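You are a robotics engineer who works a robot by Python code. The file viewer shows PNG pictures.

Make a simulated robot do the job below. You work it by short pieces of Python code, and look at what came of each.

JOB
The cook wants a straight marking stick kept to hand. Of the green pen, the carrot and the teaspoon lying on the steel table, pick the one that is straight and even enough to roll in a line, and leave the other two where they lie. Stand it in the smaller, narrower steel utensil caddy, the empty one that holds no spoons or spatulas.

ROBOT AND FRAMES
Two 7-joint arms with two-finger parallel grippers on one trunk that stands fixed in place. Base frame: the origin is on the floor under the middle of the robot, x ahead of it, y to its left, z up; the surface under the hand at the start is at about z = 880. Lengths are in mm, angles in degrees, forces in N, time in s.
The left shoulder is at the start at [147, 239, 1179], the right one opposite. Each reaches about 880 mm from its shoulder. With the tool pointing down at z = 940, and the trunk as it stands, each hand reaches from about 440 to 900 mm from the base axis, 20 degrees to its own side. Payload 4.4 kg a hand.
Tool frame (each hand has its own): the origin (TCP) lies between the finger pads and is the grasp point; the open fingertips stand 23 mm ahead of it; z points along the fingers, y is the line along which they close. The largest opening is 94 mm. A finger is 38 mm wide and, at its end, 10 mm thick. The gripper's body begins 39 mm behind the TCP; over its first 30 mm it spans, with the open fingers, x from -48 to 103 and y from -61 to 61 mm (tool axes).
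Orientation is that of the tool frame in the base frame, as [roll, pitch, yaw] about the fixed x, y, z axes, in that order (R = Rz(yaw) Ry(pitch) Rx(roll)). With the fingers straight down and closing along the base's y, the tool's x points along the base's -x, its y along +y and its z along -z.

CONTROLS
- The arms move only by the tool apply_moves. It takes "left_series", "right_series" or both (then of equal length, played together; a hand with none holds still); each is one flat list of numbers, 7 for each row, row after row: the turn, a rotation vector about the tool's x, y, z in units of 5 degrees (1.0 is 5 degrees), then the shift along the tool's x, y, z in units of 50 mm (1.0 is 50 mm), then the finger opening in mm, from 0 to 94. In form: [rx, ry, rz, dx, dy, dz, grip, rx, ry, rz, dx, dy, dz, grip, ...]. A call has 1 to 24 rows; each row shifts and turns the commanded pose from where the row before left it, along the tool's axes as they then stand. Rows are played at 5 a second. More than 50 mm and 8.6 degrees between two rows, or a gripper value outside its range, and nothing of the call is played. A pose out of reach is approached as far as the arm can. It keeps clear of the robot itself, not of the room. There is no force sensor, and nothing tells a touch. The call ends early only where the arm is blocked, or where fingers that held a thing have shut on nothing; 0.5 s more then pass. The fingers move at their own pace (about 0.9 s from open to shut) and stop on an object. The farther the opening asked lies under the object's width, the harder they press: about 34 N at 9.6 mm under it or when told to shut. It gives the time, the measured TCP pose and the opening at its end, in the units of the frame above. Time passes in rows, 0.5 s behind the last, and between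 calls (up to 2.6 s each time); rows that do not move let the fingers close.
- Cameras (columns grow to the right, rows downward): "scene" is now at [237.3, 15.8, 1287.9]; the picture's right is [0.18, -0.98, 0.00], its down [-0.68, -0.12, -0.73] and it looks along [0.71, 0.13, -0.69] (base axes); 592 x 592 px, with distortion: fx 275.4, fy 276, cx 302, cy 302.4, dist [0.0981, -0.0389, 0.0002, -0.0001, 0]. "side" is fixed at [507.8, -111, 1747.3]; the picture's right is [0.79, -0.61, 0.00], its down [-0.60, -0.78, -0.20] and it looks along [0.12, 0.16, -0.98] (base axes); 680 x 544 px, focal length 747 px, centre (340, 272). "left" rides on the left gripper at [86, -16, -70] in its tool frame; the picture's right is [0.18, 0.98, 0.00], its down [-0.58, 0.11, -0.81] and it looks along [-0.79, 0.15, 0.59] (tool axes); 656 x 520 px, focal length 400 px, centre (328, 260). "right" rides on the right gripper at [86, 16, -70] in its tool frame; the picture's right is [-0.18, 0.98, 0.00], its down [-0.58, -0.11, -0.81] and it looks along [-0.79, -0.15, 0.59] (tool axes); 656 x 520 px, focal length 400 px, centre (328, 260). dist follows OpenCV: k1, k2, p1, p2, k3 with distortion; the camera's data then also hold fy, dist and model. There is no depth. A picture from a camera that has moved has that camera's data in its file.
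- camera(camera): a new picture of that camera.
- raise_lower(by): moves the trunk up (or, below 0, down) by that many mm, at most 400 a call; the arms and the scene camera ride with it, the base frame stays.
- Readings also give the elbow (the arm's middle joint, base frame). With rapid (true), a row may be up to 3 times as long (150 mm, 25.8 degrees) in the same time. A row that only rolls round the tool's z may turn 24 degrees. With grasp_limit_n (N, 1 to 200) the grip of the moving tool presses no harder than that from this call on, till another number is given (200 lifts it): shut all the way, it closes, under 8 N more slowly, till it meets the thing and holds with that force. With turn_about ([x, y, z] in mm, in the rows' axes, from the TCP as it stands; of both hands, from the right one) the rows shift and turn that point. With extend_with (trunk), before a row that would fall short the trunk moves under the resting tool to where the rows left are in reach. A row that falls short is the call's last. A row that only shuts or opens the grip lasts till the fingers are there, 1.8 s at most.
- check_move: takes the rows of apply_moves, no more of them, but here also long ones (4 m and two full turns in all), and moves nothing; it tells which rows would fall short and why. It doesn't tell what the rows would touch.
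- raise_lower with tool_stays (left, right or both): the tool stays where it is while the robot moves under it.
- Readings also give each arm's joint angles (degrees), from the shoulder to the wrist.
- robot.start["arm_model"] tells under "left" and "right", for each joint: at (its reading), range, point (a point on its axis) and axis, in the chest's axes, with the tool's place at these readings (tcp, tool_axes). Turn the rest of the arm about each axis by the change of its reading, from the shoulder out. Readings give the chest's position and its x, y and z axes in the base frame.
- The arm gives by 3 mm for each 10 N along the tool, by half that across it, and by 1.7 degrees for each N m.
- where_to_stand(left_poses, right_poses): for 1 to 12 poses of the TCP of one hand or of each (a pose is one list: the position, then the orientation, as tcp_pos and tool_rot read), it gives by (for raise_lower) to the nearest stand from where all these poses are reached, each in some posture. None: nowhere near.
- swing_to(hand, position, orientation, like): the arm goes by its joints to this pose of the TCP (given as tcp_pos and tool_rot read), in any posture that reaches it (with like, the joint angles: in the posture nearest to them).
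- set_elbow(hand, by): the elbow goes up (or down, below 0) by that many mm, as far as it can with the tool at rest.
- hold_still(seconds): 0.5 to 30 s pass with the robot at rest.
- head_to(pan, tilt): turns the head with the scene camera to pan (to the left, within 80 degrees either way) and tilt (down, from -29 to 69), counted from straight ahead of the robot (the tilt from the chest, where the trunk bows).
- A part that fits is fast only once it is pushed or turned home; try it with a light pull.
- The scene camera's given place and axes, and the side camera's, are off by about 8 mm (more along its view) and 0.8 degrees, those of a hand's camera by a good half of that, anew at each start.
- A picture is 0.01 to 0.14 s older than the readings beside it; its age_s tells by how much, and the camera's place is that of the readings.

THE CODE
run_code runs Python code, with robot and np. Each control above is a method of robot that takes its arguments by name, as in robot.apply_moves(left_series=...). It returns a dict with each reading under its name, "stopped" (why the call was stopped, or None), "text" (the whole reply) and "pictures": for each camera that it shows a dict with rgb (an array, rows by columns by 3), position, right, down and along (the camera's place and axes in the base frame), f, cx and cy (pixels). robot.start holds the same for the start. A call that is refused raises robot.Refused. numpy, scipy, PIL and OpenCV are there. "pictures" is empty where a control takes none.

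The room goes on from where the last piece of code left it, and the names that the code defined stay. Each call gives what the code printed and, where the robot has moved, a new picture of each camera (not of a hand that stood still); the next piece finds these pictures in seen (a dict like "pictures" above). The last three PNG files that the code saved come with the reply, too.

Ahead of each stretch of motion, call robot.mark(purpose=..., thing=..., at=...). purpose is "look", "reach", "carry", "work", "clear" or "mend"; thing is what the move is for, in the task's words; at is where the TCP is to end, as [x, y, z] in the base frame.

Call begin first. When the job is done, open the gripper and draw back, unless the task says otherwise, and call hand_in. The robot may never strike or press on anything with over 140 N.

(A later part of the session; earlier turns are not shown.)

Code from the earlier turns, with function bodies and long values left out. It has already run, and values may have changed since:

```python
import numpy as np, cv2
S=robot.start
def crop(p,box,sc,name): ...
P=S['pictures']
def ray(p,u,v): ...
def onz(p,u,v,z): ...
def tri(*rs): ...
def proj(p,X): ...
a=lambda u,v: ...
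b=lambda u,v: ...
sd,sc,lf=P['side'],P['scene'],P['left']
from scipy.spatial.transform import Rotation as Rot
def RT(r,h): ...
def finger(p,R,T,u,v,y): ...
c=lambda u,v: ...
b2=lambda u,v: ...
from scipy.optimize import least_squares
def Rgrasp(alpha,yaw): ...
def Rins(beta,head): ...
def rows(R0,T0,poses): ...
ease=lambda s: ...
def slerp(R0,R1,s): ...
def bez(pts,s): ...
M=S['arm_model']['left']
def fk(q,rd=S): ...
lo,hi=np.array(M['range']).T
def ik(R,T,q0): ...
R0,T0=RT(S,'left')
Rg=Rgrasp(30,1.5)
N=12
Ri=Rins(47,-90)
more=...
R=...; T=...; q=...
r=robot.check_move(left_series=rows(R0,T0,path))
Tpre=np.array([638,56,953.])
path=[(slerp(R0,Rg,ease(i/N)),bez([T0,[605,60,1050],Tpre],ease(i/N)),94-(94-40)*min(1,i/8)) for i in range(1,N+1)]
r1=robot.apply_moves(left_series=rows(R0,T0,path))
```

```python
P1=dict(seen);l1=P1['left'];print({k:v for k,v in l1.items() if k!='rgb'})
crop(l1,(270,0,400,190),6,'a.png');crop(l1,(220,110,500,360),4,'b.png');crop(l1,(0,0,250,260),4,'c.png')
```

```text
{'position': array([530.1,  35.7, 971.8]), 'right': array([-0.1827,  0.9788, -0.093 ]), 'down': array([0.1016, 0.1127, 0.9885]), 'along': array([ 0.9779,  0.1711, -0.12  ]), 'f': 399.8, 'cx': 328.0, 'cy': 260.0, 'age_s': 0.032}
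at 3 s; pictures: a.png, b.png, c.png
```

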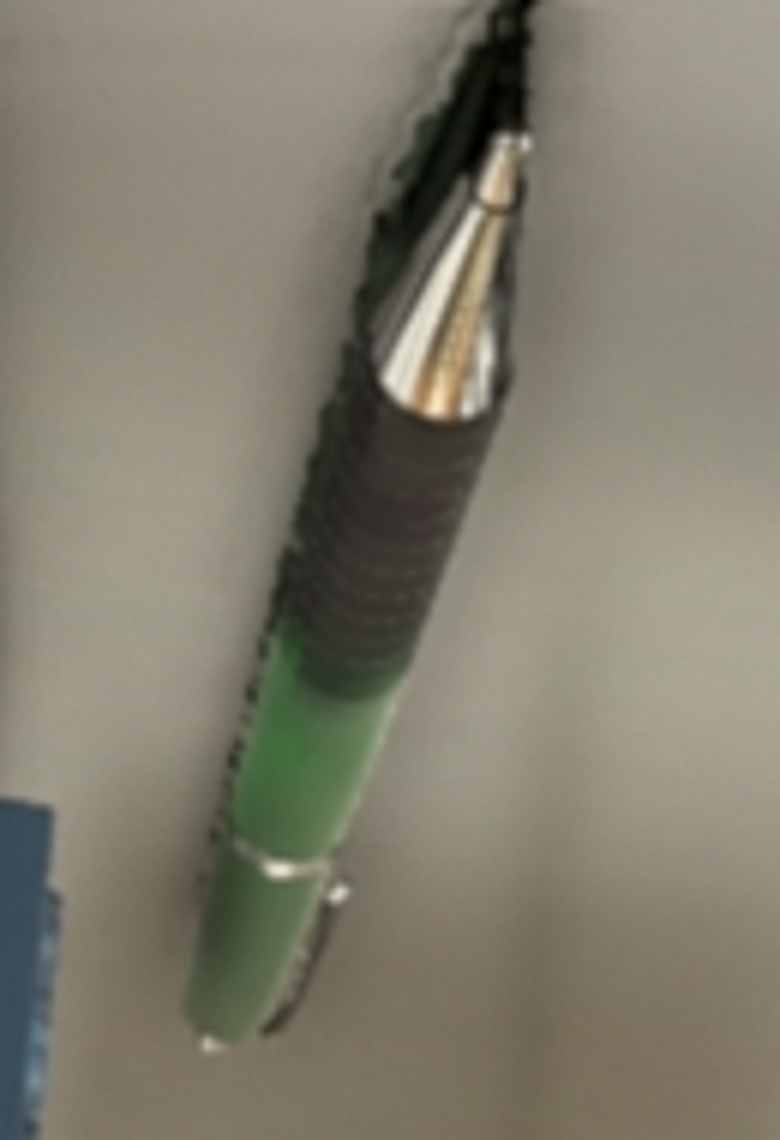

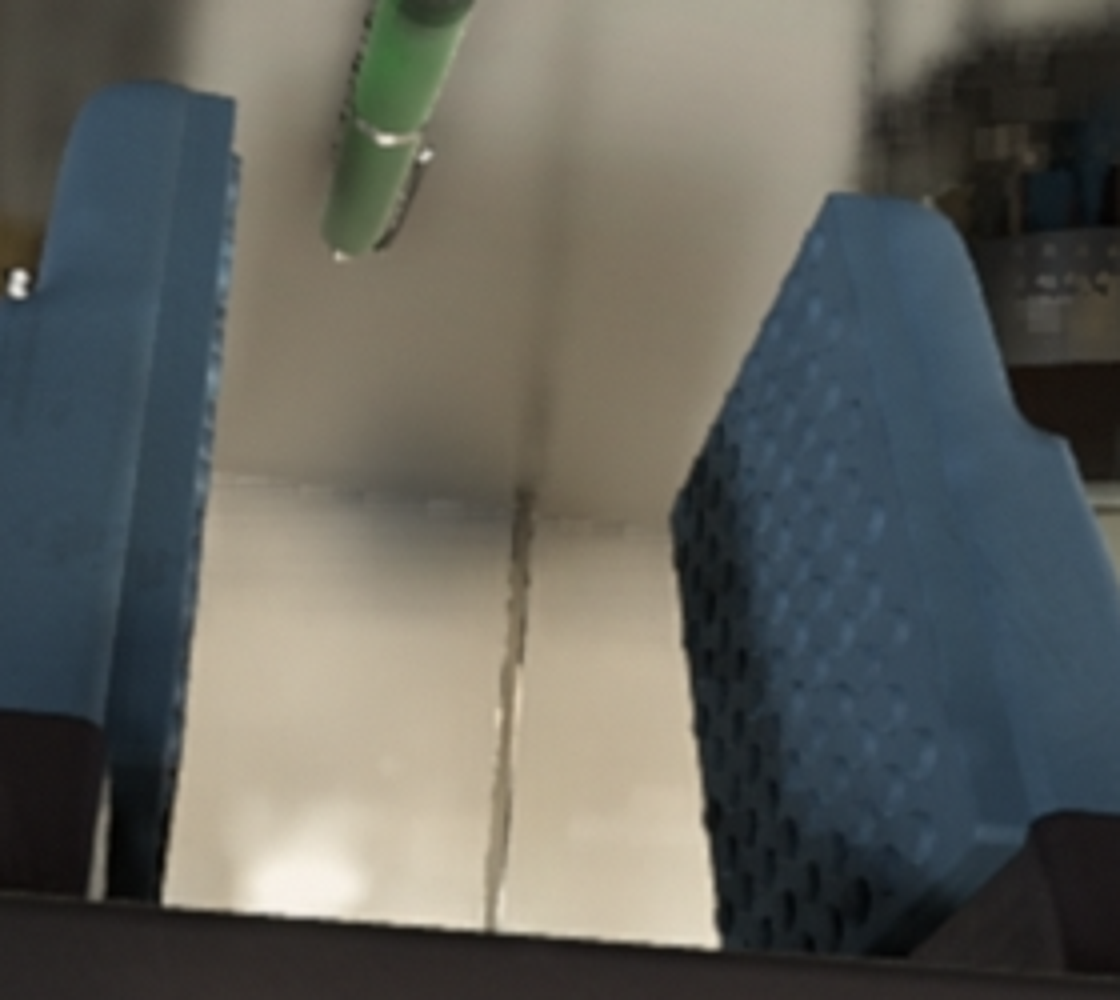

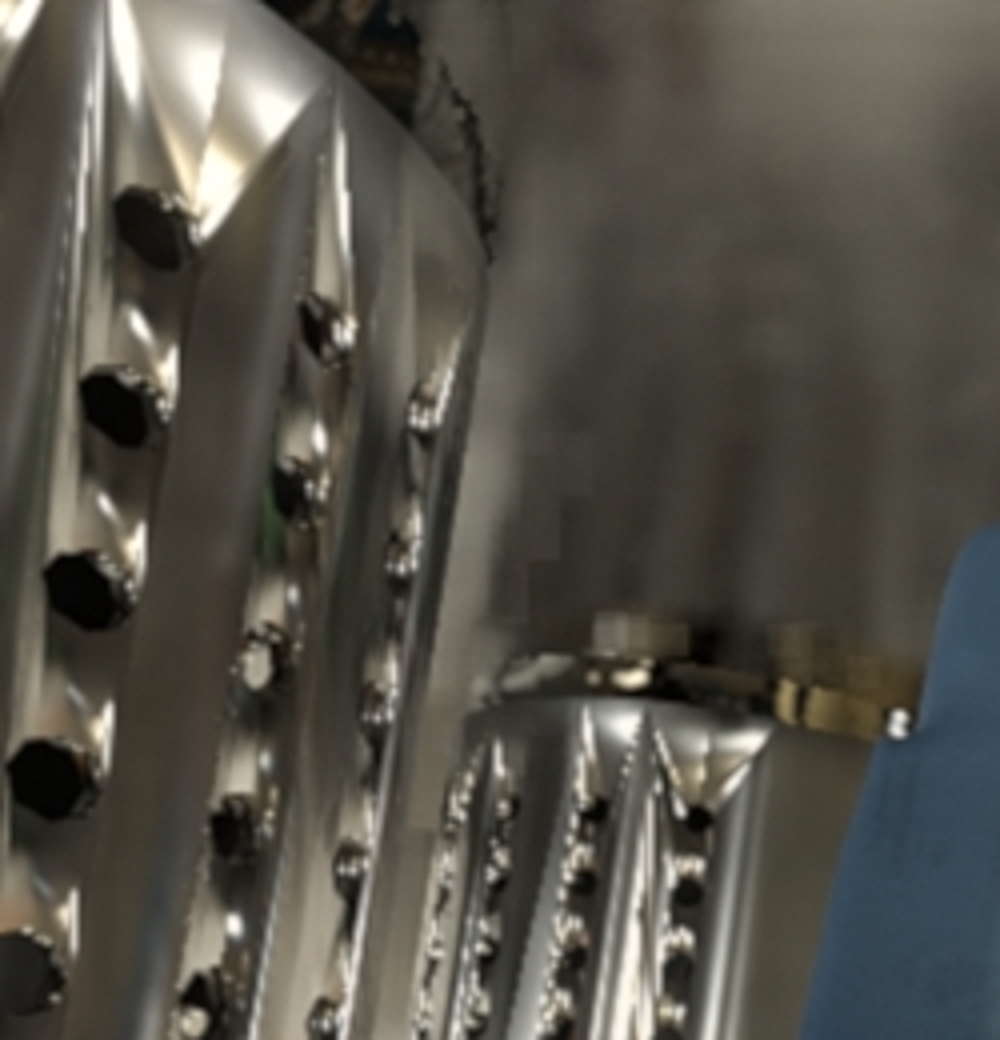

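```python
def camR(p):
    A=np.c_[p['right'],p['down'],p['along']];u,_,vt=np.linalg.svd(A);return u@vt
def adj(p,x):
    Rc=camR(p);q=dict(p);q['position']=np.array(p['position'])+Rc@x[:3]
    Rn=Rc@Rot.from_rotvec(np.radians(x[3:6])).as_matrix()
    q['right'],q['down'],q['along']=Rn.T;return q
R1,T1=RT(r1,'left')
Rc=R1.T@camR(l1)
ltool=dict(f=l1['f'],cx=328,cy=260,position=np.array([86,-16,-70.]),right=Rc[:,0],down=Rc[:,1],along=Rc[:,2])
print(R1.T@(l1['position']-T1),R0.T@(lf['position']-T0))
fing=[(19,-1,93.9,0,175,119.3),(-19,-1,93.9,0,187.7,214),(19,1,93.9,0,513.75,171.25),(-19,1,93.9,0,457,247),(19,1,93.9,1,577.5,328.75),(19,-1,93.9,1,112.7,286.7),
(19,-1,40.5,0,278.75,134.5),(19,1,40.5,0,427.5,158.25),(-19,1,40.5,0,388,238),(19,1,40.5,1,463.75,318),(19,-1,40.5,1,263,300.5)]
obs={'tip':[('l1',355.7,23),('sd',339.4,244.4),('sc',320.3,308.3)],
'cone':[('l1',343.3,59.7),('l0',113,6.3),('sd',320+152/5,150+427/5)],
'band':[('l1',317.2,139.7),('l0',134.5,96.3),('sd',393,202.6),('sc',323.6,283.2)],
'ball':[('l1',326.3,148.7),('l0',144.2,109.2),('sd',394.2,194.4)],
'btn':[('l1',305.3,173),('sd',429.6,173.6),('sc',325.7,268.6)],
'rim':[('sd',320+683/5,150+667/5),('sc',290+747/7,210+290/7)],
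'spoon':[('sd',306,401),('sc',382,379)],'corner':[('sd',347,496),('sc',461,410)],
'knob':[('sd',364,5),('sc',265,177.5)]}
names=list(obs)
def cams(x): return {'l0':adj(lf,x[:6]),'l1':adj(l1,x[:6]),'sd':adj(sd,x[6:12]),'sc':adj(sc,x[12:18])}
def res(x):
    C=cams(x);lt=adj(ltool,x[:6]);r=[]
    for fx,s,w,base,u,v in fing:
        r+=list((proj(lt,[fx+np.sign(fx)*x[20],s*(w/2+x[19]),x[18] if base else 23])[0]-[u,v])/1.0)
    for i,n in enumerate(names):
        for cn,u,v in obs[n]: r+=list((proj(C[cn],x[21+3*i:24+3*i])[0]-[u,v])/0.8)
    r+=list(x[:3]/3)+list(x[3:6]/.4)+list(x[6:9]/6)+list(x[9:12]/.6)+list(x[12:15]/6)+list(x[15:18]/.6)+[x[19]/.5,x[20]/.5]
    return np.array(r)
x0=np.zeros(21);x0[18]=-23;C=cams(x0)
x0=np.r_[x0,np.concatenate([tri(*[ray(C[cn],u,v) for cn,u,v in obs[n]])[0] for n in names])]
sol=least_squares(res,x0);X=sol.x;sg=np.sqrt(np.diag(np.linalg.inv(sol.jac.T@sol.jac)))
print(X[:21].round(2));print(sol.fun.round(1))
for i,n in enumerate(names): print(n,X[21+3*i:24+3*i].round(1),sg[21+3*i:24+3*i].round(1))
C=cams(X)
for z in (880,884,888): print(z,[onz(C['l1'],u/4,v/4,z).round(1) for u,v in[(262,0),(400,122),(480,230)]])
```

```text
[ 85.30396355 -15.92104683 -70.18962937] [ 85.89171749 -16.3497245  -68.75019546]
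[ -4.35  -3.62   1.08  -0.56   0.16   0.12   2.47   1.66  -1.81  -0.
   0.31   0.14  -1.8    2.17  -2.03   0.04  -0.04  -0.26 -27.67   0.58
  -0.55]
[ 0.4 -0.7  1.1  0.5  0.2 -0.2  0.9  0.  -0.2  0.5  0.6 -0.4  0.9  0.2
 -0.  -0.6 -0.3  0.6 -0.7  0.7 -2.  -0.5 -0.1  0.1  0.2  0.1 -0.7  0.8
  0.6 -0.3 -0.9  1.1 -0.2  0.7  0.4 -0.5 -0.9  0.9 -0.7 -0.3  0.3 -0.3
  0.3  0.2 -0.3 -0.8  1.  -0.6  0.1 -0.1 -0.2 -0.1  0.6 -0.5  0.1  0.2
 -0.3 -0.1 -0.1 -0.4  0.5  0.2  0.   0.2 -0.2 -0.1  0.1  0.1 -0.2 -0.
 -1.5 -1.2  0.4 -1.4  0.4  0.3  0.4  0.3 -0.3 -0.   0.5  0.2 -0.3  0.4
 -0.3  0.1 -0.1 -0.4  1.2 -1.1]
tip [642.   52.8 883.2] [1.9 0.4 1.4]
cone [658.2  53.  884.9] [1.4 0.4 0.8]
band [723.7  54.6 886.6] [1.5 0.5 0.6]
ball [732.6  60.9 887.2] [1.5 0.5 0.6]
btn [782.4  56.  885.4] [1.9 0.7 0.8]
rim [ 692.3  -75.4 1005.5] [2.1 1.2 2.8]
spoon [499.4 -69.1 883.4] [2.1 1.5 4.4]
corner [ 472.2 -180.8  880.6] [2.4 2.2 5.3]
knob [ 776.3  189.1 1088. ] [2.6 2.1 3.1]
880 [array([664. , -37.4, 880. ]), array([677.1, -31.7, 880. ]), array([692.6, -29.8, 880. ])]
884 [array([658. , -34.3, 884. ]), array([670.5, -28.8, 884. ]), array([685.4, -27. , 884. ])]
888 [array([652.1, -31.2, 888. ]), array([663.9, -26. , 888. ]), array([678.1, -24.3, 888. ])]
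at 3 s; pictures: none, as the robot has not moved
```

```python
Ta=np.array([638.6,54.5,953.3]);Tg=np.array([667.5,53.2,912.5]);N=6
path=[(Rg,bez([Ta,[664,53.2,935],Tg],ease(i/N)),40-14*min(1,i/4)) for i in range(1,N+1)]
robot.mark(purpose='reach',thing='green pen',at=[667.5,53.2,910])
r2=robot.apply_moves(left_series=rows(Rg,Ta,path));print(r2['text'])
l2=robot.camera(camera='left')['pictures']['left'];print({k:v for k,v in l2.items() if k!='rgb'})
crop(l2,(270,80,440,250),6,'a.png')
```

```text
t: 4.4
left_tcp_pos: [667.5, 54.6, 912.3]
left_tool_rot: [179.9, 30.2, -178.5]
left_gripper_width: 26.7
left_joint angles: [83.4, 43.5, -73.4, 103.8, -134.2, 79.8, -96.5]
left_elbow: [486.0, 381.8, 1093.8]
right_tcp_pos: [466.7, -250.1, 1109.1]
right_tool_rot: [180.0, 0.0, -180.0]
right_gripper_width: 94.0
right_joint angles: [67.6, 76.7, -27.3, 134.5, -77.5, 107.4, -106.1]
right_elbow: [346.6, -557.0, 1160.5]
left joints allow a turn about the tool's z of: [120.0, -300.0]
trunk travel left (down, up): [-179.0, 209.0]
chest position: [100.8, -0.8, 1172.9]
chest axes: [[0.9616, 0.0, -0.2743], [0.0, 1.0, -0.0001], [0.2743, 0.0, 0.9616]]
head pan, tilt: [10.1, 43.5]
{'position': array([559.8,  36.4, 928.7]), 'right': array([-0.1843,  0.9786, -0.0916]), 'down': array([0.0948, 0.1104, 0.9893]), 'along': array([ 0.9783,  0.1736, -0.1131]), 'f': 399.8, 'cx': 328.0, 'cy': 260.0, 'age_s': 0.04}
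at 4 s; pictures: scene, left, side, a.png
```

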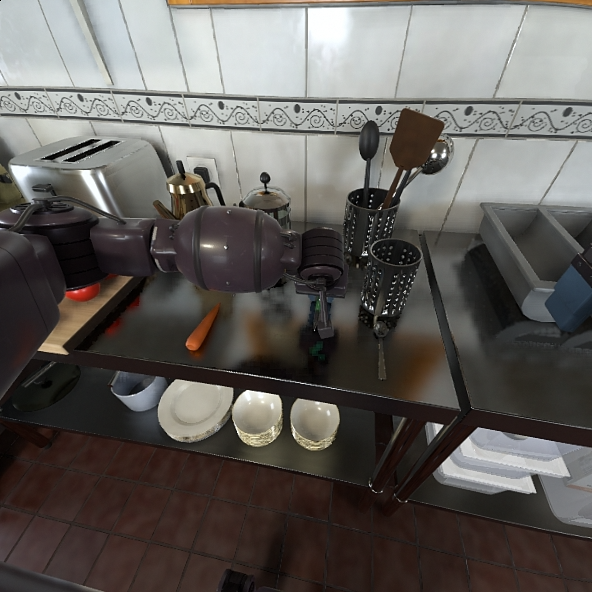

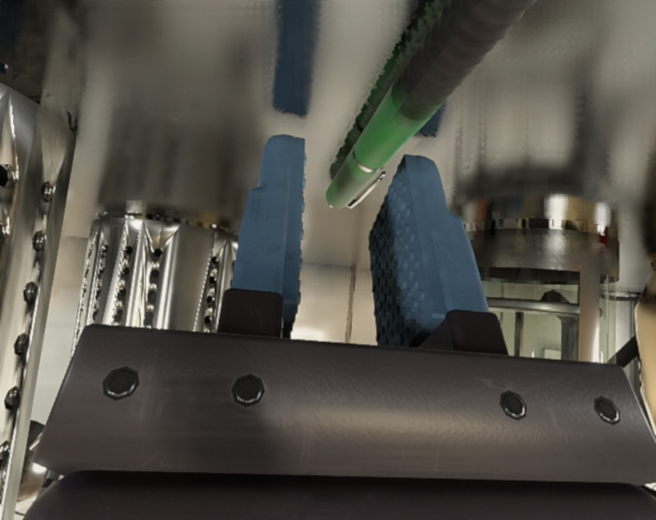

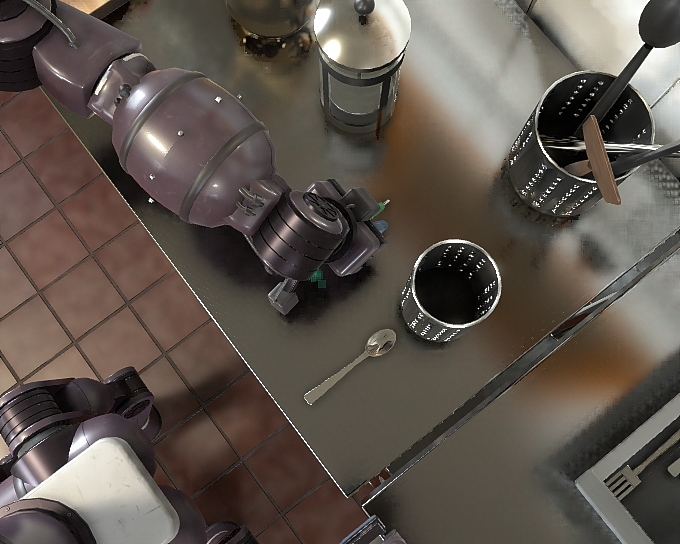

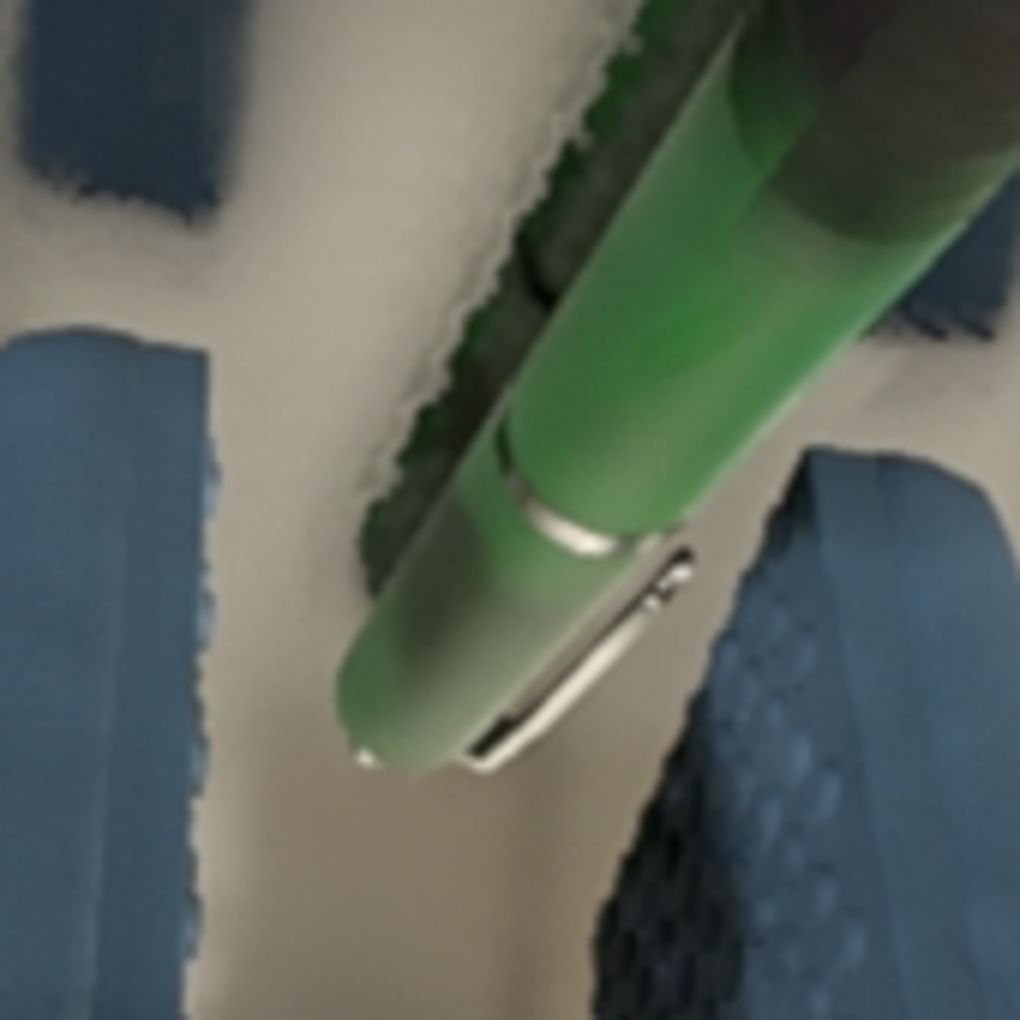

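```python
P2=dict(seen)
s2=robot.camera(camera='side')['pictures']['side'];l2b=robot.camera(camera='left')['pictures']['left']
print(np.abs(l2b['rgb'].astype(float)-l2['rgb']).mean())
crop(s2,(250,150,450,330),5,'a.png');crop(l2b,(260,0,560,240),4,'b.png');crop(P2['scene'],(280,260,400,380),8,'c.png')
```

```text
8.317504104127579
at 4 s; pictures: a.png, b.png, c.png
```

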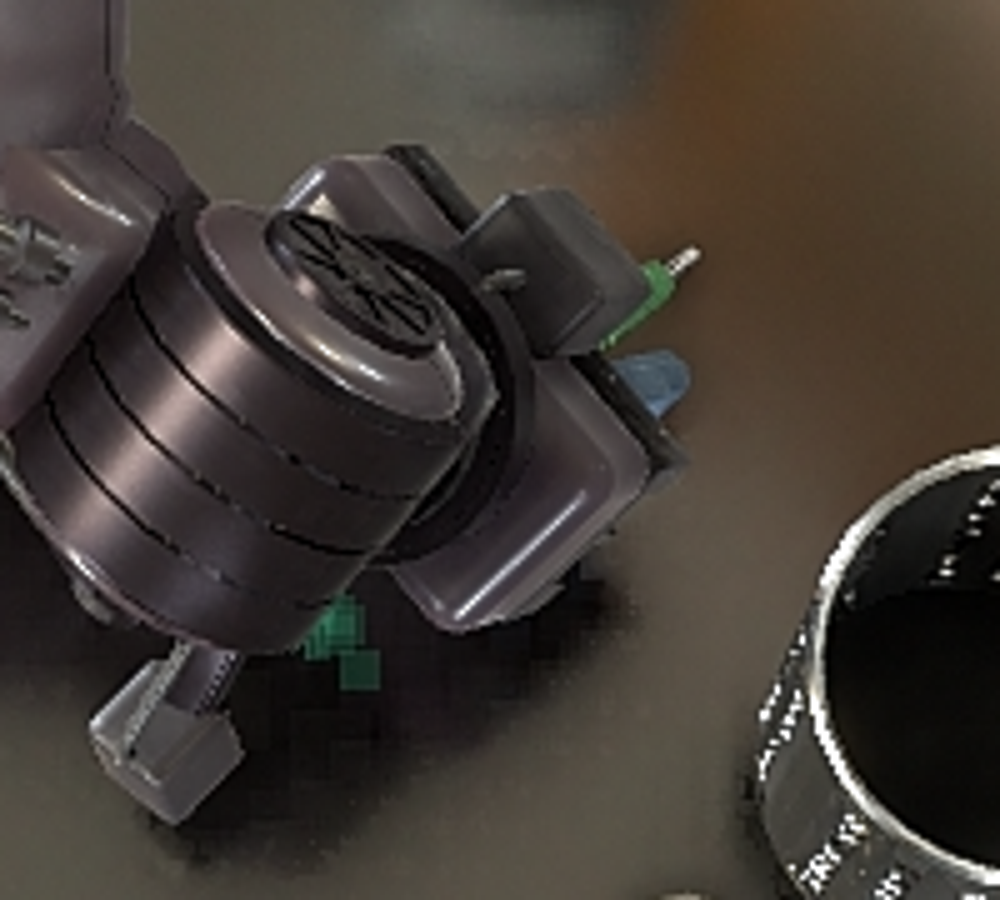

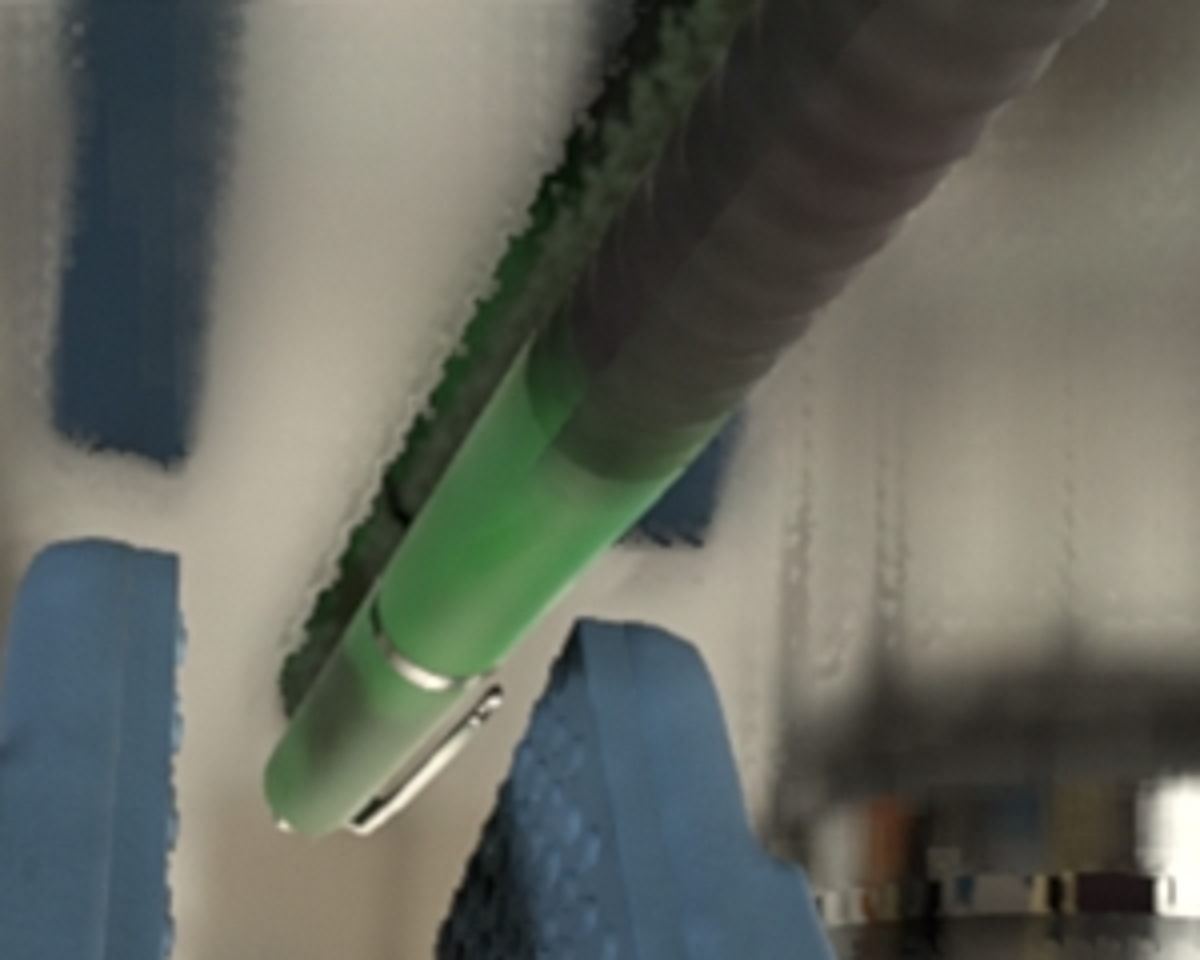

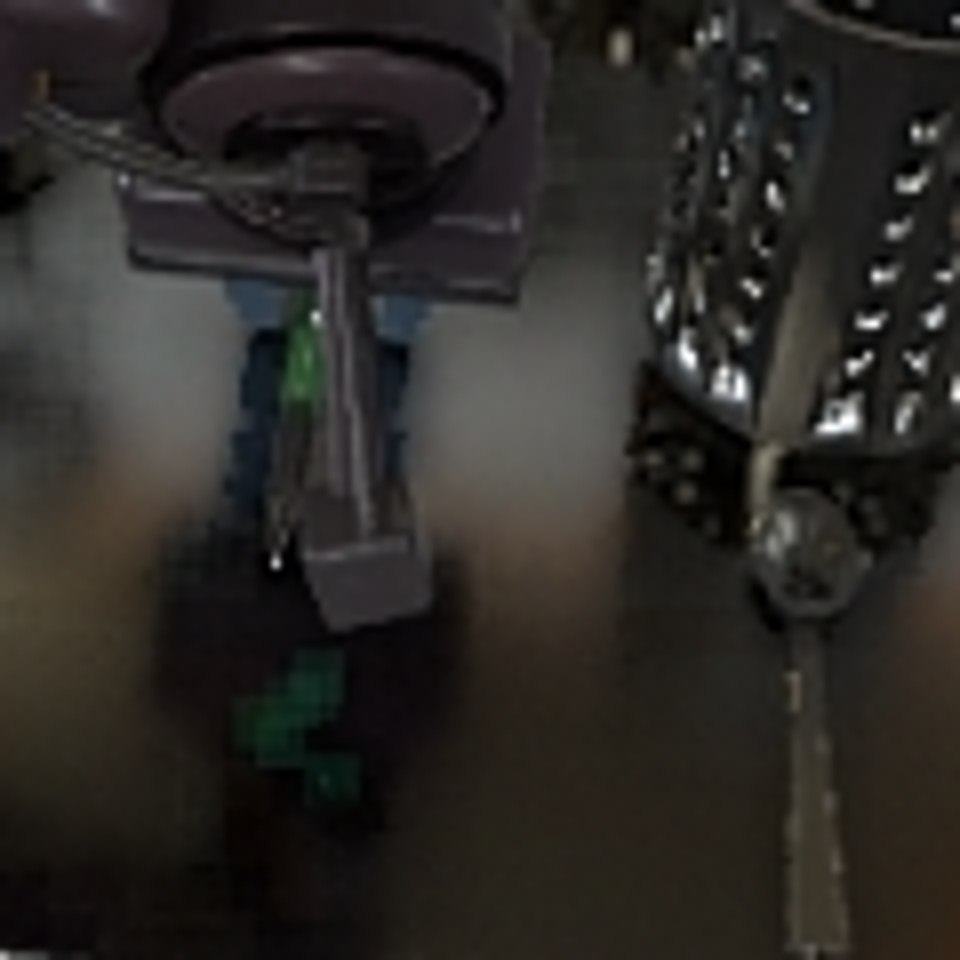

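```python
L2=adj(l2,X[:6]);R2,T2=RT(r2,'left')
def lcam(R,T):
    t=adj(ltool,X[:6]);q=dict(t);q['position']=T+R@t['position']
    for k in('right','down','along'):q[k]=R@t[k]
    return q
L2b=lcam(R2,T2)
for L in (L2,L2b):
  print(L['position'])
  for z in (884.5,886):
    print(z,'band',onz(L,270+598/6,80+462/6,z).round(1),'gripend',onz(L,260+620/4,388/4,z).round(1),'end',onz(L,270+402/6,80+705/6,z).round(1),'grip',onz(L,260+860/4,80/4,z).round(1))
  cor=T2+R2@np.array([18.5,-13.9,23]);print('corner',cor,proj(L,cor))
  for zt in (879,880,881): print(zt,proj(L,[cor[0],cor[1],2*zt-cor[2]]))
print('seen corner',260+178/4,556/4,'mirror',260+185/4,462/4)
print('btn',onz(C['sd'],250+698/5,150+252/5,885.4),'tip',onz(adj(P2['scene'],X[12:18]),280+276/8,260+566/8,884))
```

```text
[561.31871009  31.92783781 925.39011185]
884.5 band [665.4  59.9 884.5] gripend [631.4  58.8 884.5] end [712.2  60.6 884.5] grip [609.3  58.4 884.5]
886 band [661.6  58.9 886. ] gripend [628.8  57.8 886. ] end [706.6  59.5 886. ] grip [607.6  57.4 886. ]
corner [663.45687915  40.62953983 883.09487346] [[302.37908237 138.3256499 ]]
879 [[305.31963823 108.90586202]]
880 [[304.60585729 116.0471254 ]]
881 [[303.88929236 123.21624208]]
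[559.94652836  31.13525197 926.21438089]
884.5 band [665.5  59.4 884.5] gripend [631.1  58.3 884.5] end [712.8  60.  884.5] grip [608.7  57.9 884.5]
886 band [661.7  58.3 886. ] gripend [628.6  57.4 886. ] end [707.3  59.  886. ] grip [607.   56.9 886. ]
corner [663.45687915  40.62953983 883.09487346] [[305.46118191 138.57453524]]
879 [[308.40111506 109.62769939]]
880 [[307.68749219 116.65409183]]
881 [[306.97108149 123.70793344]]
seen corner 304.5 139.0 mirror 306.25 115.5
btn [722.8538814   58.86334115 885.4       ] tip [580.5235933   54.87258814 884.        ]
at 4 s; pictures: none, as the robot has not moved
```

```python
Ta=np.array([667.5,54.4,912.3]);Tg=np.array([608.5,58.0,909.9]);N=6
path=[(Rg,bez([Ta,[655,59,920],[610,58,922],Tg],ease(i/N)),26) for i in range(1,N+1)]
robot.mark(purpose='reach',thing='green pen',at=[608.5,58,910])
r3=robot.apply_moves(left_series=rows(Rg,Ta,path));print(r3['text'])
l3=robot.camera(camera='left')['pictures']['left']
crop(l3,(270,80,440,250),6,'a.png')
```

```text
t: 5.9
left_tcp_pos: [606.5, 59.0, 909.2]
left_tool_rot: [179.9, 30.3, -178.5]
left_gripper_width: 26.1
left_joint angles: [81.4, 45.7, -74.6, 115.0, -137.0, 84.9, -89.2]
left_elbow: [476.7, 397.0, 1089.6]
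right_tcp_pos: [466.6, -250.1, 1109.1]
right_tool_rot: [180.0, 0.0, -180.0]
right_gripper_width: 94.0
right_joint angles: [67.6, 76.7, -27.3, 134.5, -77.5, 107.4, -106.1]
right_elbow: [346.6, -557.0, 1160.5]
left joints allow a turn about the tool's z of: [140.0, -290.0]
trunk travel left (down, up): [-179.0, 209.0]
chest position: [100.8, -0.9, 1172.9]
chest axes: [[0.9617, 0.0, -0.2742], [0.0, 1.0, 0.0], [0.2742, 0.0, 0.9617]]
head pan, tilt: [10.1, 43.5]
at 6 s; pictures: scene, left, side, a.png
```

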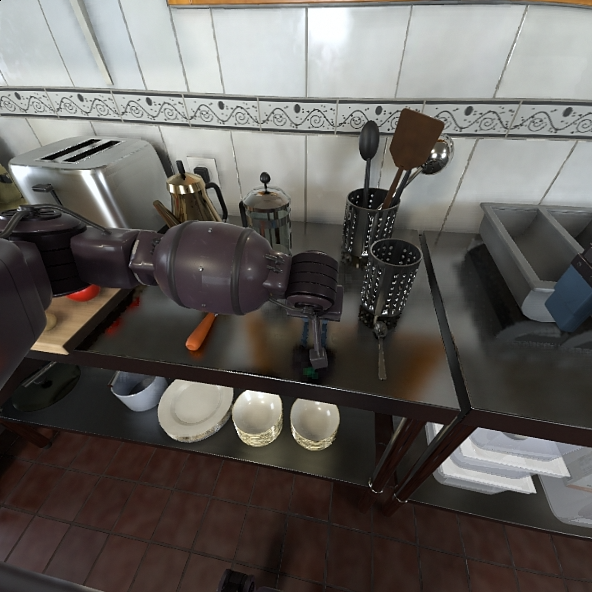

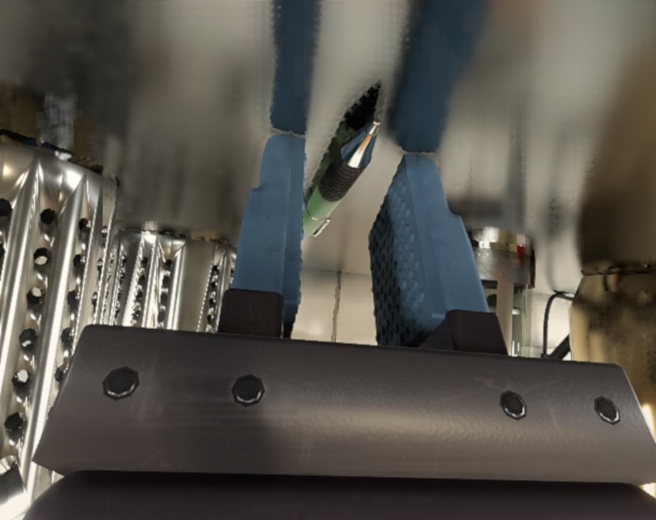

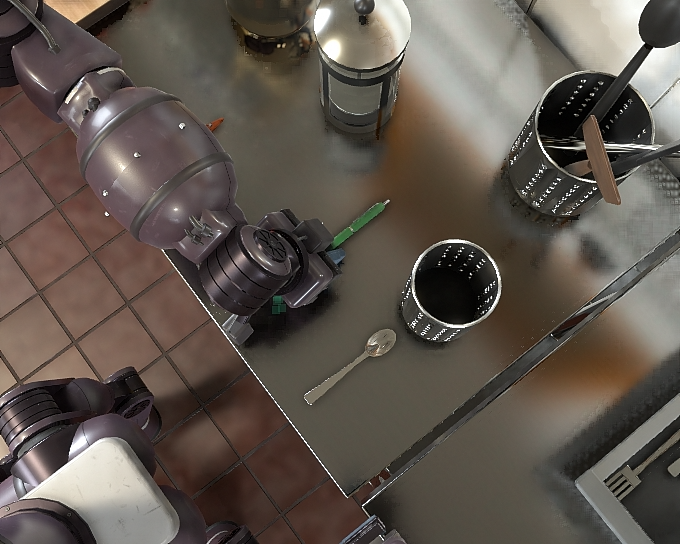

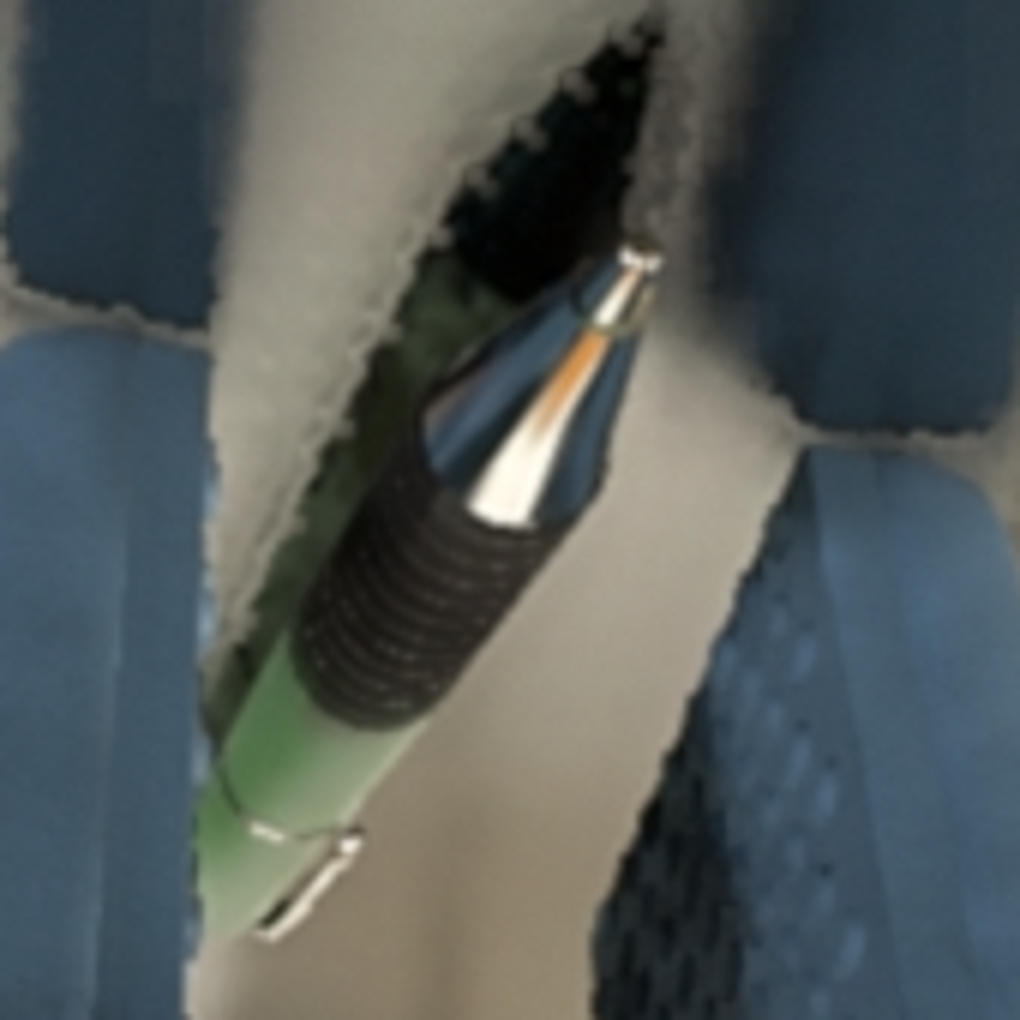

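```python
R3,T3=RT(r3,'left');L3=lcam(R3,T3)
print('cone',onz(L3,356.3,152.5,884.5),'corner',T3+R3@np.array([18.5,0,23]))
r4=robot.apply_moves(left_series=[0,0,0,0,0,0,0],grasp_limit_n=18);print(r4['text'])
l4=robot.camera(camera='left')['pictures']['left']
crop(l4,(270,80,440,250),6,'a.png')
```

```text
cone [595.13160285  57.63111163 884.5       ] corner [602.13174622  58.92576956 880.00817154]
t: 7.2
left_tcp_pos: [606.4, 58.7, 909.1]
left_tool_rot: [-180.0, 30.3, -178.5]
left_gripper_width: 8.4
left_joint angles: [81.4, 45.7, -74.6, 115.0, -136.9, 84.8, -89.3]
left_elbow: [476.7, 397.0, 1089.6]
right_tcp_pos: [466.4, -250.1, 1109.0]
right_tool_rot: [180.0, 0.0, -180.0]
right_gripper_width: 94.0
right_joint angles: [67.6, 76.6, -27.3, 134.5, -77.5, 107.4, -106.1]
right_elbow: [345.9, -555.9, 1160.4]
left joints allow a turn about the tool's z of: [140.0, -290.0]
trunk travel left (down, up): [-179.0, 209.0]
chest position: [100.8, 0.6, 1172.6]
chest axes: [[0.9617, 0.0, -0.274], [0.0, 1.0, 0.0], [0.274, 0.0, 0.9617]]
head pan, tilt: [10.1, 43.5]
at 7 s; pictures: scene, left, side, a.png
```

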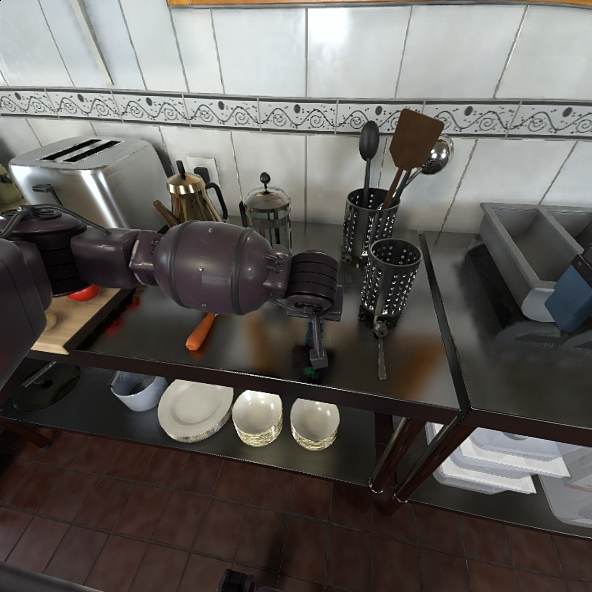

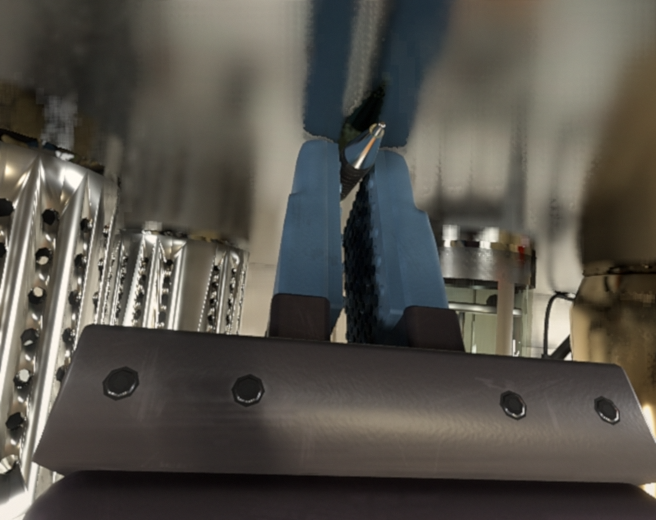

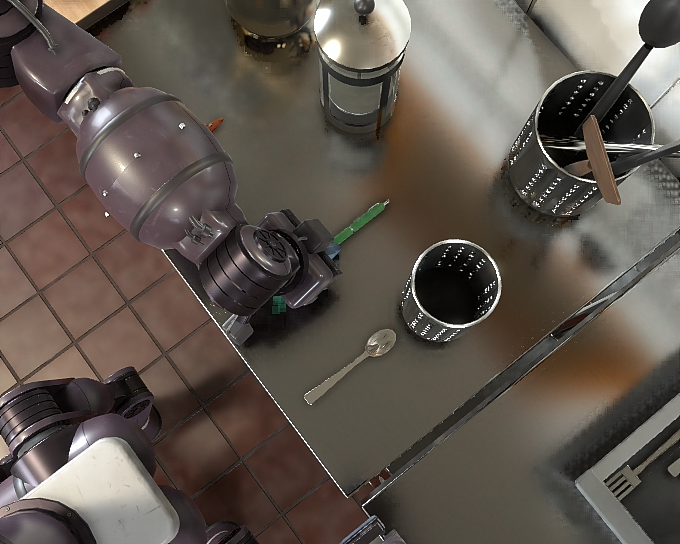

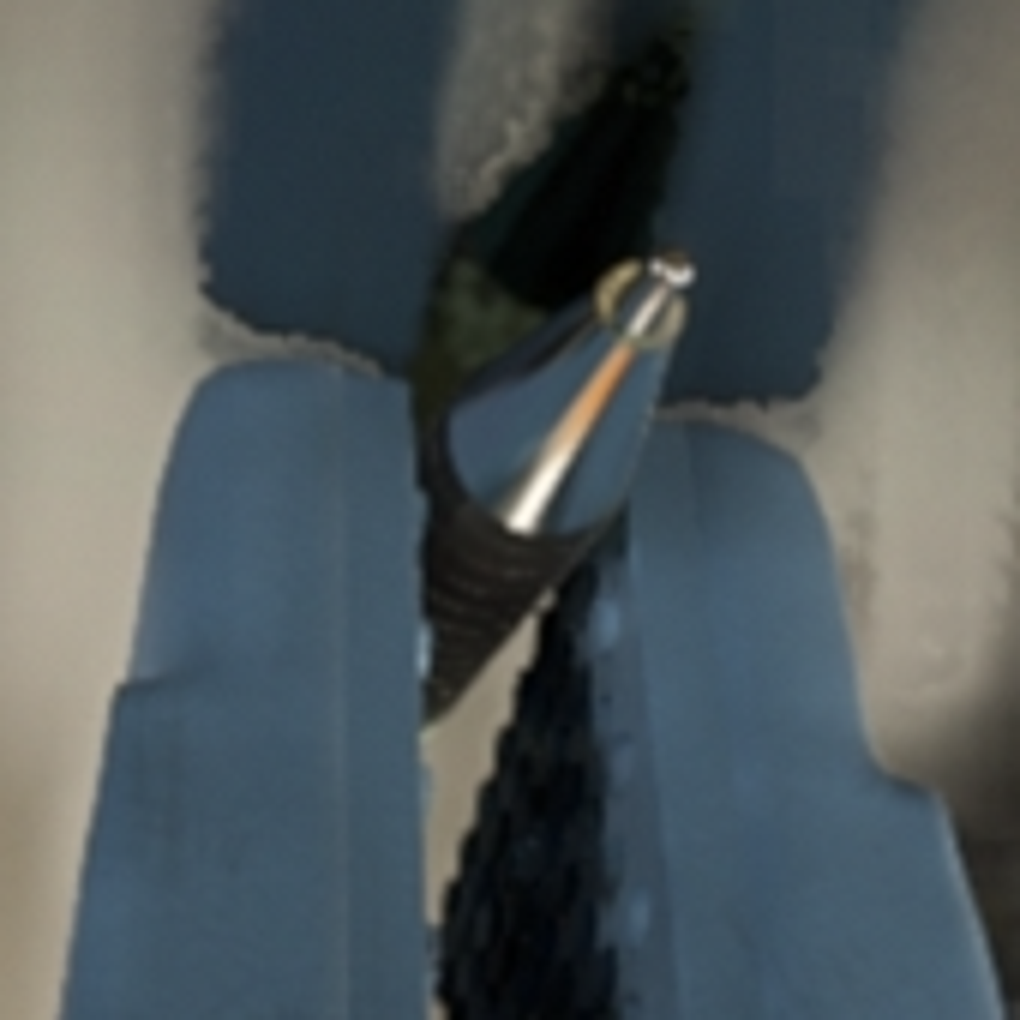

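```python
R4,T4=RT(r4,'left');lt=adj(ltool,X[:6])
print('rail edge',[onz(lt,u,v,-39).round(1) for u,v in[(90,325),(328,343),(620,364)]])
btn_w=onz(C['sd'],388.8,199.3,884.7);print(btn_w)
btn_t=R4.T@(btn_w-T4);tip_t=R4.T@(np.array([581.8,58.3,884.7])-T4);print(btn_t,tip_t,np.linalg.norm(btn_t-tip_t))
CAD=np.array([692.3,-75.4]);RIM=1005.5
def box(x,y,z,n=2.5):
    g=[np.linspace(*a,max(2,int(abs(a[1]-a[0])/n)+1)) for a in(x,y,z)]
    return np.stack(np.meshgrid(*g),-1).reshape(-1,3)
def parts(w):
    f=np.r_[box((-19,19),(w/2,w/2+10),(3,23)),box((-19,19),(w/2,w/2+14),(-39,3))]
    return {'fing':np.r_[f,f*[1,-1,1]],'body':box((-26,26),(-55,55),(-100,-39),4),'box':box((-48,-26),(-20,20),(-100,-60),4),'cam':box((70,106),(-35,5),(-95,-52),6),'pen':np.linspace(tip_t,btn_t,40)}
def dcad(Q):
    r=np.linalg.norm(Q[:,:2]-CAD,axis=1);dr=np.maximum(np.abs(r-44)-2,0);dz=np.maximum(Q[:,2]-RIM,0);return np.hypot(dr,dz).min()
def dcyl(Q,c,r,top):
    return np.hypot(np.maximum(np.linalg.norm(Q[:,:2]-c,axis=1)-r,0),np.maximum(Q[:,2]-top,0)).min()
for be in (45,47,50,53):
  for off in (2,6,10,14,18):
    R=Rins(be,-90);T=np.array([CAD[0],CAD[1]+off,885])-R@btn_t
    print(be,off,T.round(),{k:round(dcad(v@R.T+T),1) for k,v in parts(16).items()})
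```

```text
rail edge [array([ 26. , -45.8, -39. ]), array([ 26.2,  -9.2, -39. ]), array([ 27. ,  45.1, -39. ])]
[723.1225313   60.67494987 884.7       ]
[-88.47734212  -1.08116657  79.96249591] [33.55176673  0.24409     8.65444216] 141.34248561781084
45 2 [ 691.  -79. 1004.] {'fing': np.float64(3.3), 'body': np.float64(7.8), 'box': np.float64(23.7), 'cam': np.float64(85.0), 'pen': np.float64(12.0)}
45 6 [ 691.  -75. 1004.] {'fing': np.float64(4.4), 'body': np.float64(7.8), 'box': np.float64(26.5), 'cam': np.float64(85.1), 'pen': np.float64(15.9)}
45 10 [ 691.  -71. 1004.] {'fing': np.float64(1.9), 'body': np.float64(8.7), 'box': np.float64(29.4), 'cam': np.float64(85.2), 'pen': np.float64(19.7)}
45 14 [ 691.  -67. 1004.] {'fing': np.float64(0.0), 'body': np.float64(11.1), 'box': np.float64(32.1), 'cam': np.float64(85.2), 'pen': np.float64(23.6)}
45 18 [ 691.  -63. 1004.] {'fing': np.float64(0.0), 'body': np.float64(14.0), 'box': np.float64(35.1), 'cam': np.float64(85.3), 'pen': np.float64(24.0)}
47 2 [ 691.  -84. 1004.] {'fing': np.float64(0.0), 'body': np.float64(9.1), 'box': np.float64(21.8), 'cam': np.float64(84.1), 'pen': np.float64(7.6)}
47 6 [ 691.  -80. 1004.] {'fing': np.float64(3.2), 'body': np.float64(9.1), 'box': np.float64(24.6), 'cam': np.float64(84.1), 'pen': np.float64(11.4)}
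47 10 [ 691.  -76. 1004.] {'fing': np.float64(5.1), 'body': np.float64(9.1), 'box': np.float64(27.4), 'cam': np.float64(84.2), 'pen': np.float64(15.2)}
47 14 [ 691.  -72. 1004.] {'fing': np.float64(2.7), 'body': np.float64(9.7), 'box': np.float64(30.0), 'cam': np.float64(84.3), 'pen': np.float64(19.0)}
47 18 [ 691.  -68. 1004.] {'fing': np.float64(0.4), 'body': np.float64(11.8), 'box': np.float64(32.8), 'cam': np.float64(84.4), 'pen': np.float64(22.9)}
50 2 [ 691.  -90. 1003.] {'fing': np.float64(0.0), 'body': np.float64(10.8), 'box': np.float64(19.4), 'cam': np.float64(82.5), 'pen': np.float64(1.2)}
50 6 [ 691.  -86. 1003.] {'fing': np.float64(0.0), 'body': np.float64(10.8), 'box': np.float64(22.0), 'cam': np.float64(82.5), 'pen': np.float64(4.6)}
50 10 [ 691.  -82. 1003.] {'fing': np.float64(1.5), 'body': np.float64(10.8), 'box': np.float64(24.5), 'cam': np.float64(82.5), 'pen': np.float64(8.3)}
50 14 [ 691.  -78. 1003.] {'fing': np.float64(5.0), 'body': np.float64(10.8), 'box': np.float64(27.1), 'cam': np.float64(82.5), 'pen': np.float64(12.2)}
50 18 [ 691.  -74. 1003.] {'fing': np.float64(4.6), 'body': np.float64(10.8), 'box': np.float64(29.7), 'cam': np.float64(82.5), 'pen': np.float64(15.8)}
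53 2 [ 691.  -96. 1002.] {'fing': np.float64(0.0), 'body': np.float64(12.1), 'box': np.float64(17.5), 'cam': np.float64(80.3), 'pen': np.float64(0.0)}
53 6 [ 691.  -92. 1002.] {'fing': np.float64(0.0), 'body': np.float64(12.1), 'box': np.float64(19.7), 'cam': np.float64(80.3), 'pen': np.float64(0.0)}
53 10 [ 691.  -88. 1002.] {'fing': np.float64(0.0), 'body': np.float64(12.1), 'box': np.float64(22.1), 'cam': np.float64(80.3), 'pen': np.float64(1.6)}
53 14 [ 691.  -84. 1002.] {'fing': np.float64(0.0), 'body': np.float64(12.1), 'box': np.float64(24.6), 'cam': np.float64(80.3), 'pen': np.float64(5.3)}
53 18 [ 691.  -80. 1002.] {'fing': np.float64(3.4), 'body': np.float64(12.1), 'box': np.float64(26.9), 'cam': np.float64(80.3), 'pen': np.float64(8.8)}
at 7 s; pictures: none, as the robot has not moved
```

```python
def trap(s,a=.25):
    s=min(max(s,0),1);v=1/(1-a)
    return v*s*s/(2*a) if s<a else (1-v*(1-s)**2/(2*a) if s>1-a else v*(s-a/2))
Ri=Rins(48,-90);Ta=np.array([607.3,58.3,909.5]);Th=np.array([691,-77,1148.]);N=20
path=[(slerp(Rg,Ri,trap((i-2)/(N-2),.2)),bez([Ta,[603,58,1060],[620,40,1175],[688,-72,1175],Th],trap(i/N)**1.15),0) for i in range(1,N+1)]
q=np.array(r4['left_joint angles'])
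for R,T,g in path:
    pp=parts(9);Q=np.concatenate(list(pp.values()))@R.T+T;q=ik(R,T,q);J=fk(q)[2];fa=np.linspace(J[3],J[5],30)
    print(T.round(),'btn',(T+R@btn_t).round(),'cad',round(dcad(Q)),'press',round(dcyl(Q,[776,189],50,1100)),'spat',round(dcyl(Q,[805,-80],25,1200)),'arm-press',round(dcyl(fa,[776,189],50,1100)),q.round())
rw=rows(Rg,Ta,path);print(robot.check_move(left_series=rw)['text'])
```

```text
[607.  58. 911.] btn [724.  60. 886.] cad 67 press 89 spat 137 arm-press 217 [  82.   46.  -74.  115. -137.   85.  -89.]
[607.  58. 919.] btn [724.  60. 894.] cad 67 press 89 spat 137 arm-press 217 [  82.   46.  -74.  116. -136.   85.  -89.]
[607.  58. 933.] btn [723.  61. 907.] cad 66 press 88 spat 138 arm-press 215 [  83.   47.  -73.  116. -134.   86.  -89.]
[607.  57. 954.] btn [722.  64. 925.] cad 65 press 86 spat 141 arm-press 212 [  84.   47.  -70.  117. -130.   88.  -88.]
[607.  56. 982.] btn [721.  68. 947.] cad 67 press 83 spat 146 arm-press 208 [  85.   48.  -67.  116. -124.   90.  -86.]
[ 609.   53. 1013.] btn [719.  72. 970.] cad 83 press 80 spat 150 arm-press 205 [  87.   48.  -63.  115. -117.   91.  -82.]
[ 612.   48. 1043.] btn [716.  74. 991.] cad 83 press 80 spat 153 arm-press 205 [  88.   47.  -59.  113. -111.   93.  -78.]
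[ 617.   41. 1070.] btn [ 715.   72. 1009.] cad 86 press 82 spat 151 arm-press 205 [  90.   46.  -55.  110. -105.   94.  -74.]
[ 623.   31. 1094.] btn [ 713.   67. 1025.] cad 88 press 87 spat 139 arm-press 207 [  91.   45.  -53.  106. -101.   95.  -70.]
[ 630.   20. 1115.] btn [ 712.   58. 1038.] cad 88 press 95 spat 126 arm-press 207 [ 92.  43. -50. 102. -97.  96. -65.]
[ 639.    6. 1133.] btn [ 712.   46. 1047.] cad 85 press 106 spat 112 arm-press 205 [ 94.  41. -48.  98. -94.  95. -61.]
[ 649.   -9. 1146.] btn [ 712.   32. 1053.] cad 78 press 120 spat 98 arm-press 202 [ 94.  39. -47.  94. -92.  95. -56.]
[ 659.  -25. 1155.] btn [ 712.   14. 1055.] cad 68 press 136 spat 83 arm-press 197 [ 95.  37. -46.  89. -91.  93. -52.]
[ 669.  -41. 1160.] btn [ 711.   -4. 1054.] cad 56 press 154 spat 69 arm-press 190 [ 95.  35. -44.  86. -90.  91. -47.]
[ 678.  -55. 1160.] btn [ 710.  -23. 1050.] cad 46 press 170 spat 55 arm-press 183 [ 95.  33. -43.  83. -89.  89. -43.]
[ 685.  -66. 1158.] btn [ 707.  -39. 1044.] cad 39 press 170 spat 46 arm-press 175 [ 94.  31. -42.  81. -89.  86. -38.]
[ 688.  -73. 1155.] btn [ 701.  -51. 1038.] cad 36 press 165 spat 40 arm-press 167 [ 93.  30. -41.  80. -89.  83. -33.]
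[ 690.  -76. 1151.] btn [ 696.  -59. 1033.] cad 38 press 160 spat 37 arm-press 161 [ 91.  30. -40.  81. -89.  81. -29.]
[ 691.  -77. 1149.] btn [ 693.  -63. 1030.] cad 39 press 156 spat 35 arm-press 158 [ 90.  30. -40.  81. -89.  80. -27.]
[ 691.  -77. 1148.] btn [ 692.  -65. 1029.] cad 39 press 155 spat 35 arm-press 157 [ 90.  30. -40.  81. -89.  79. -26.]
every row is in reach
at 7 s; pictures: scene, side
```

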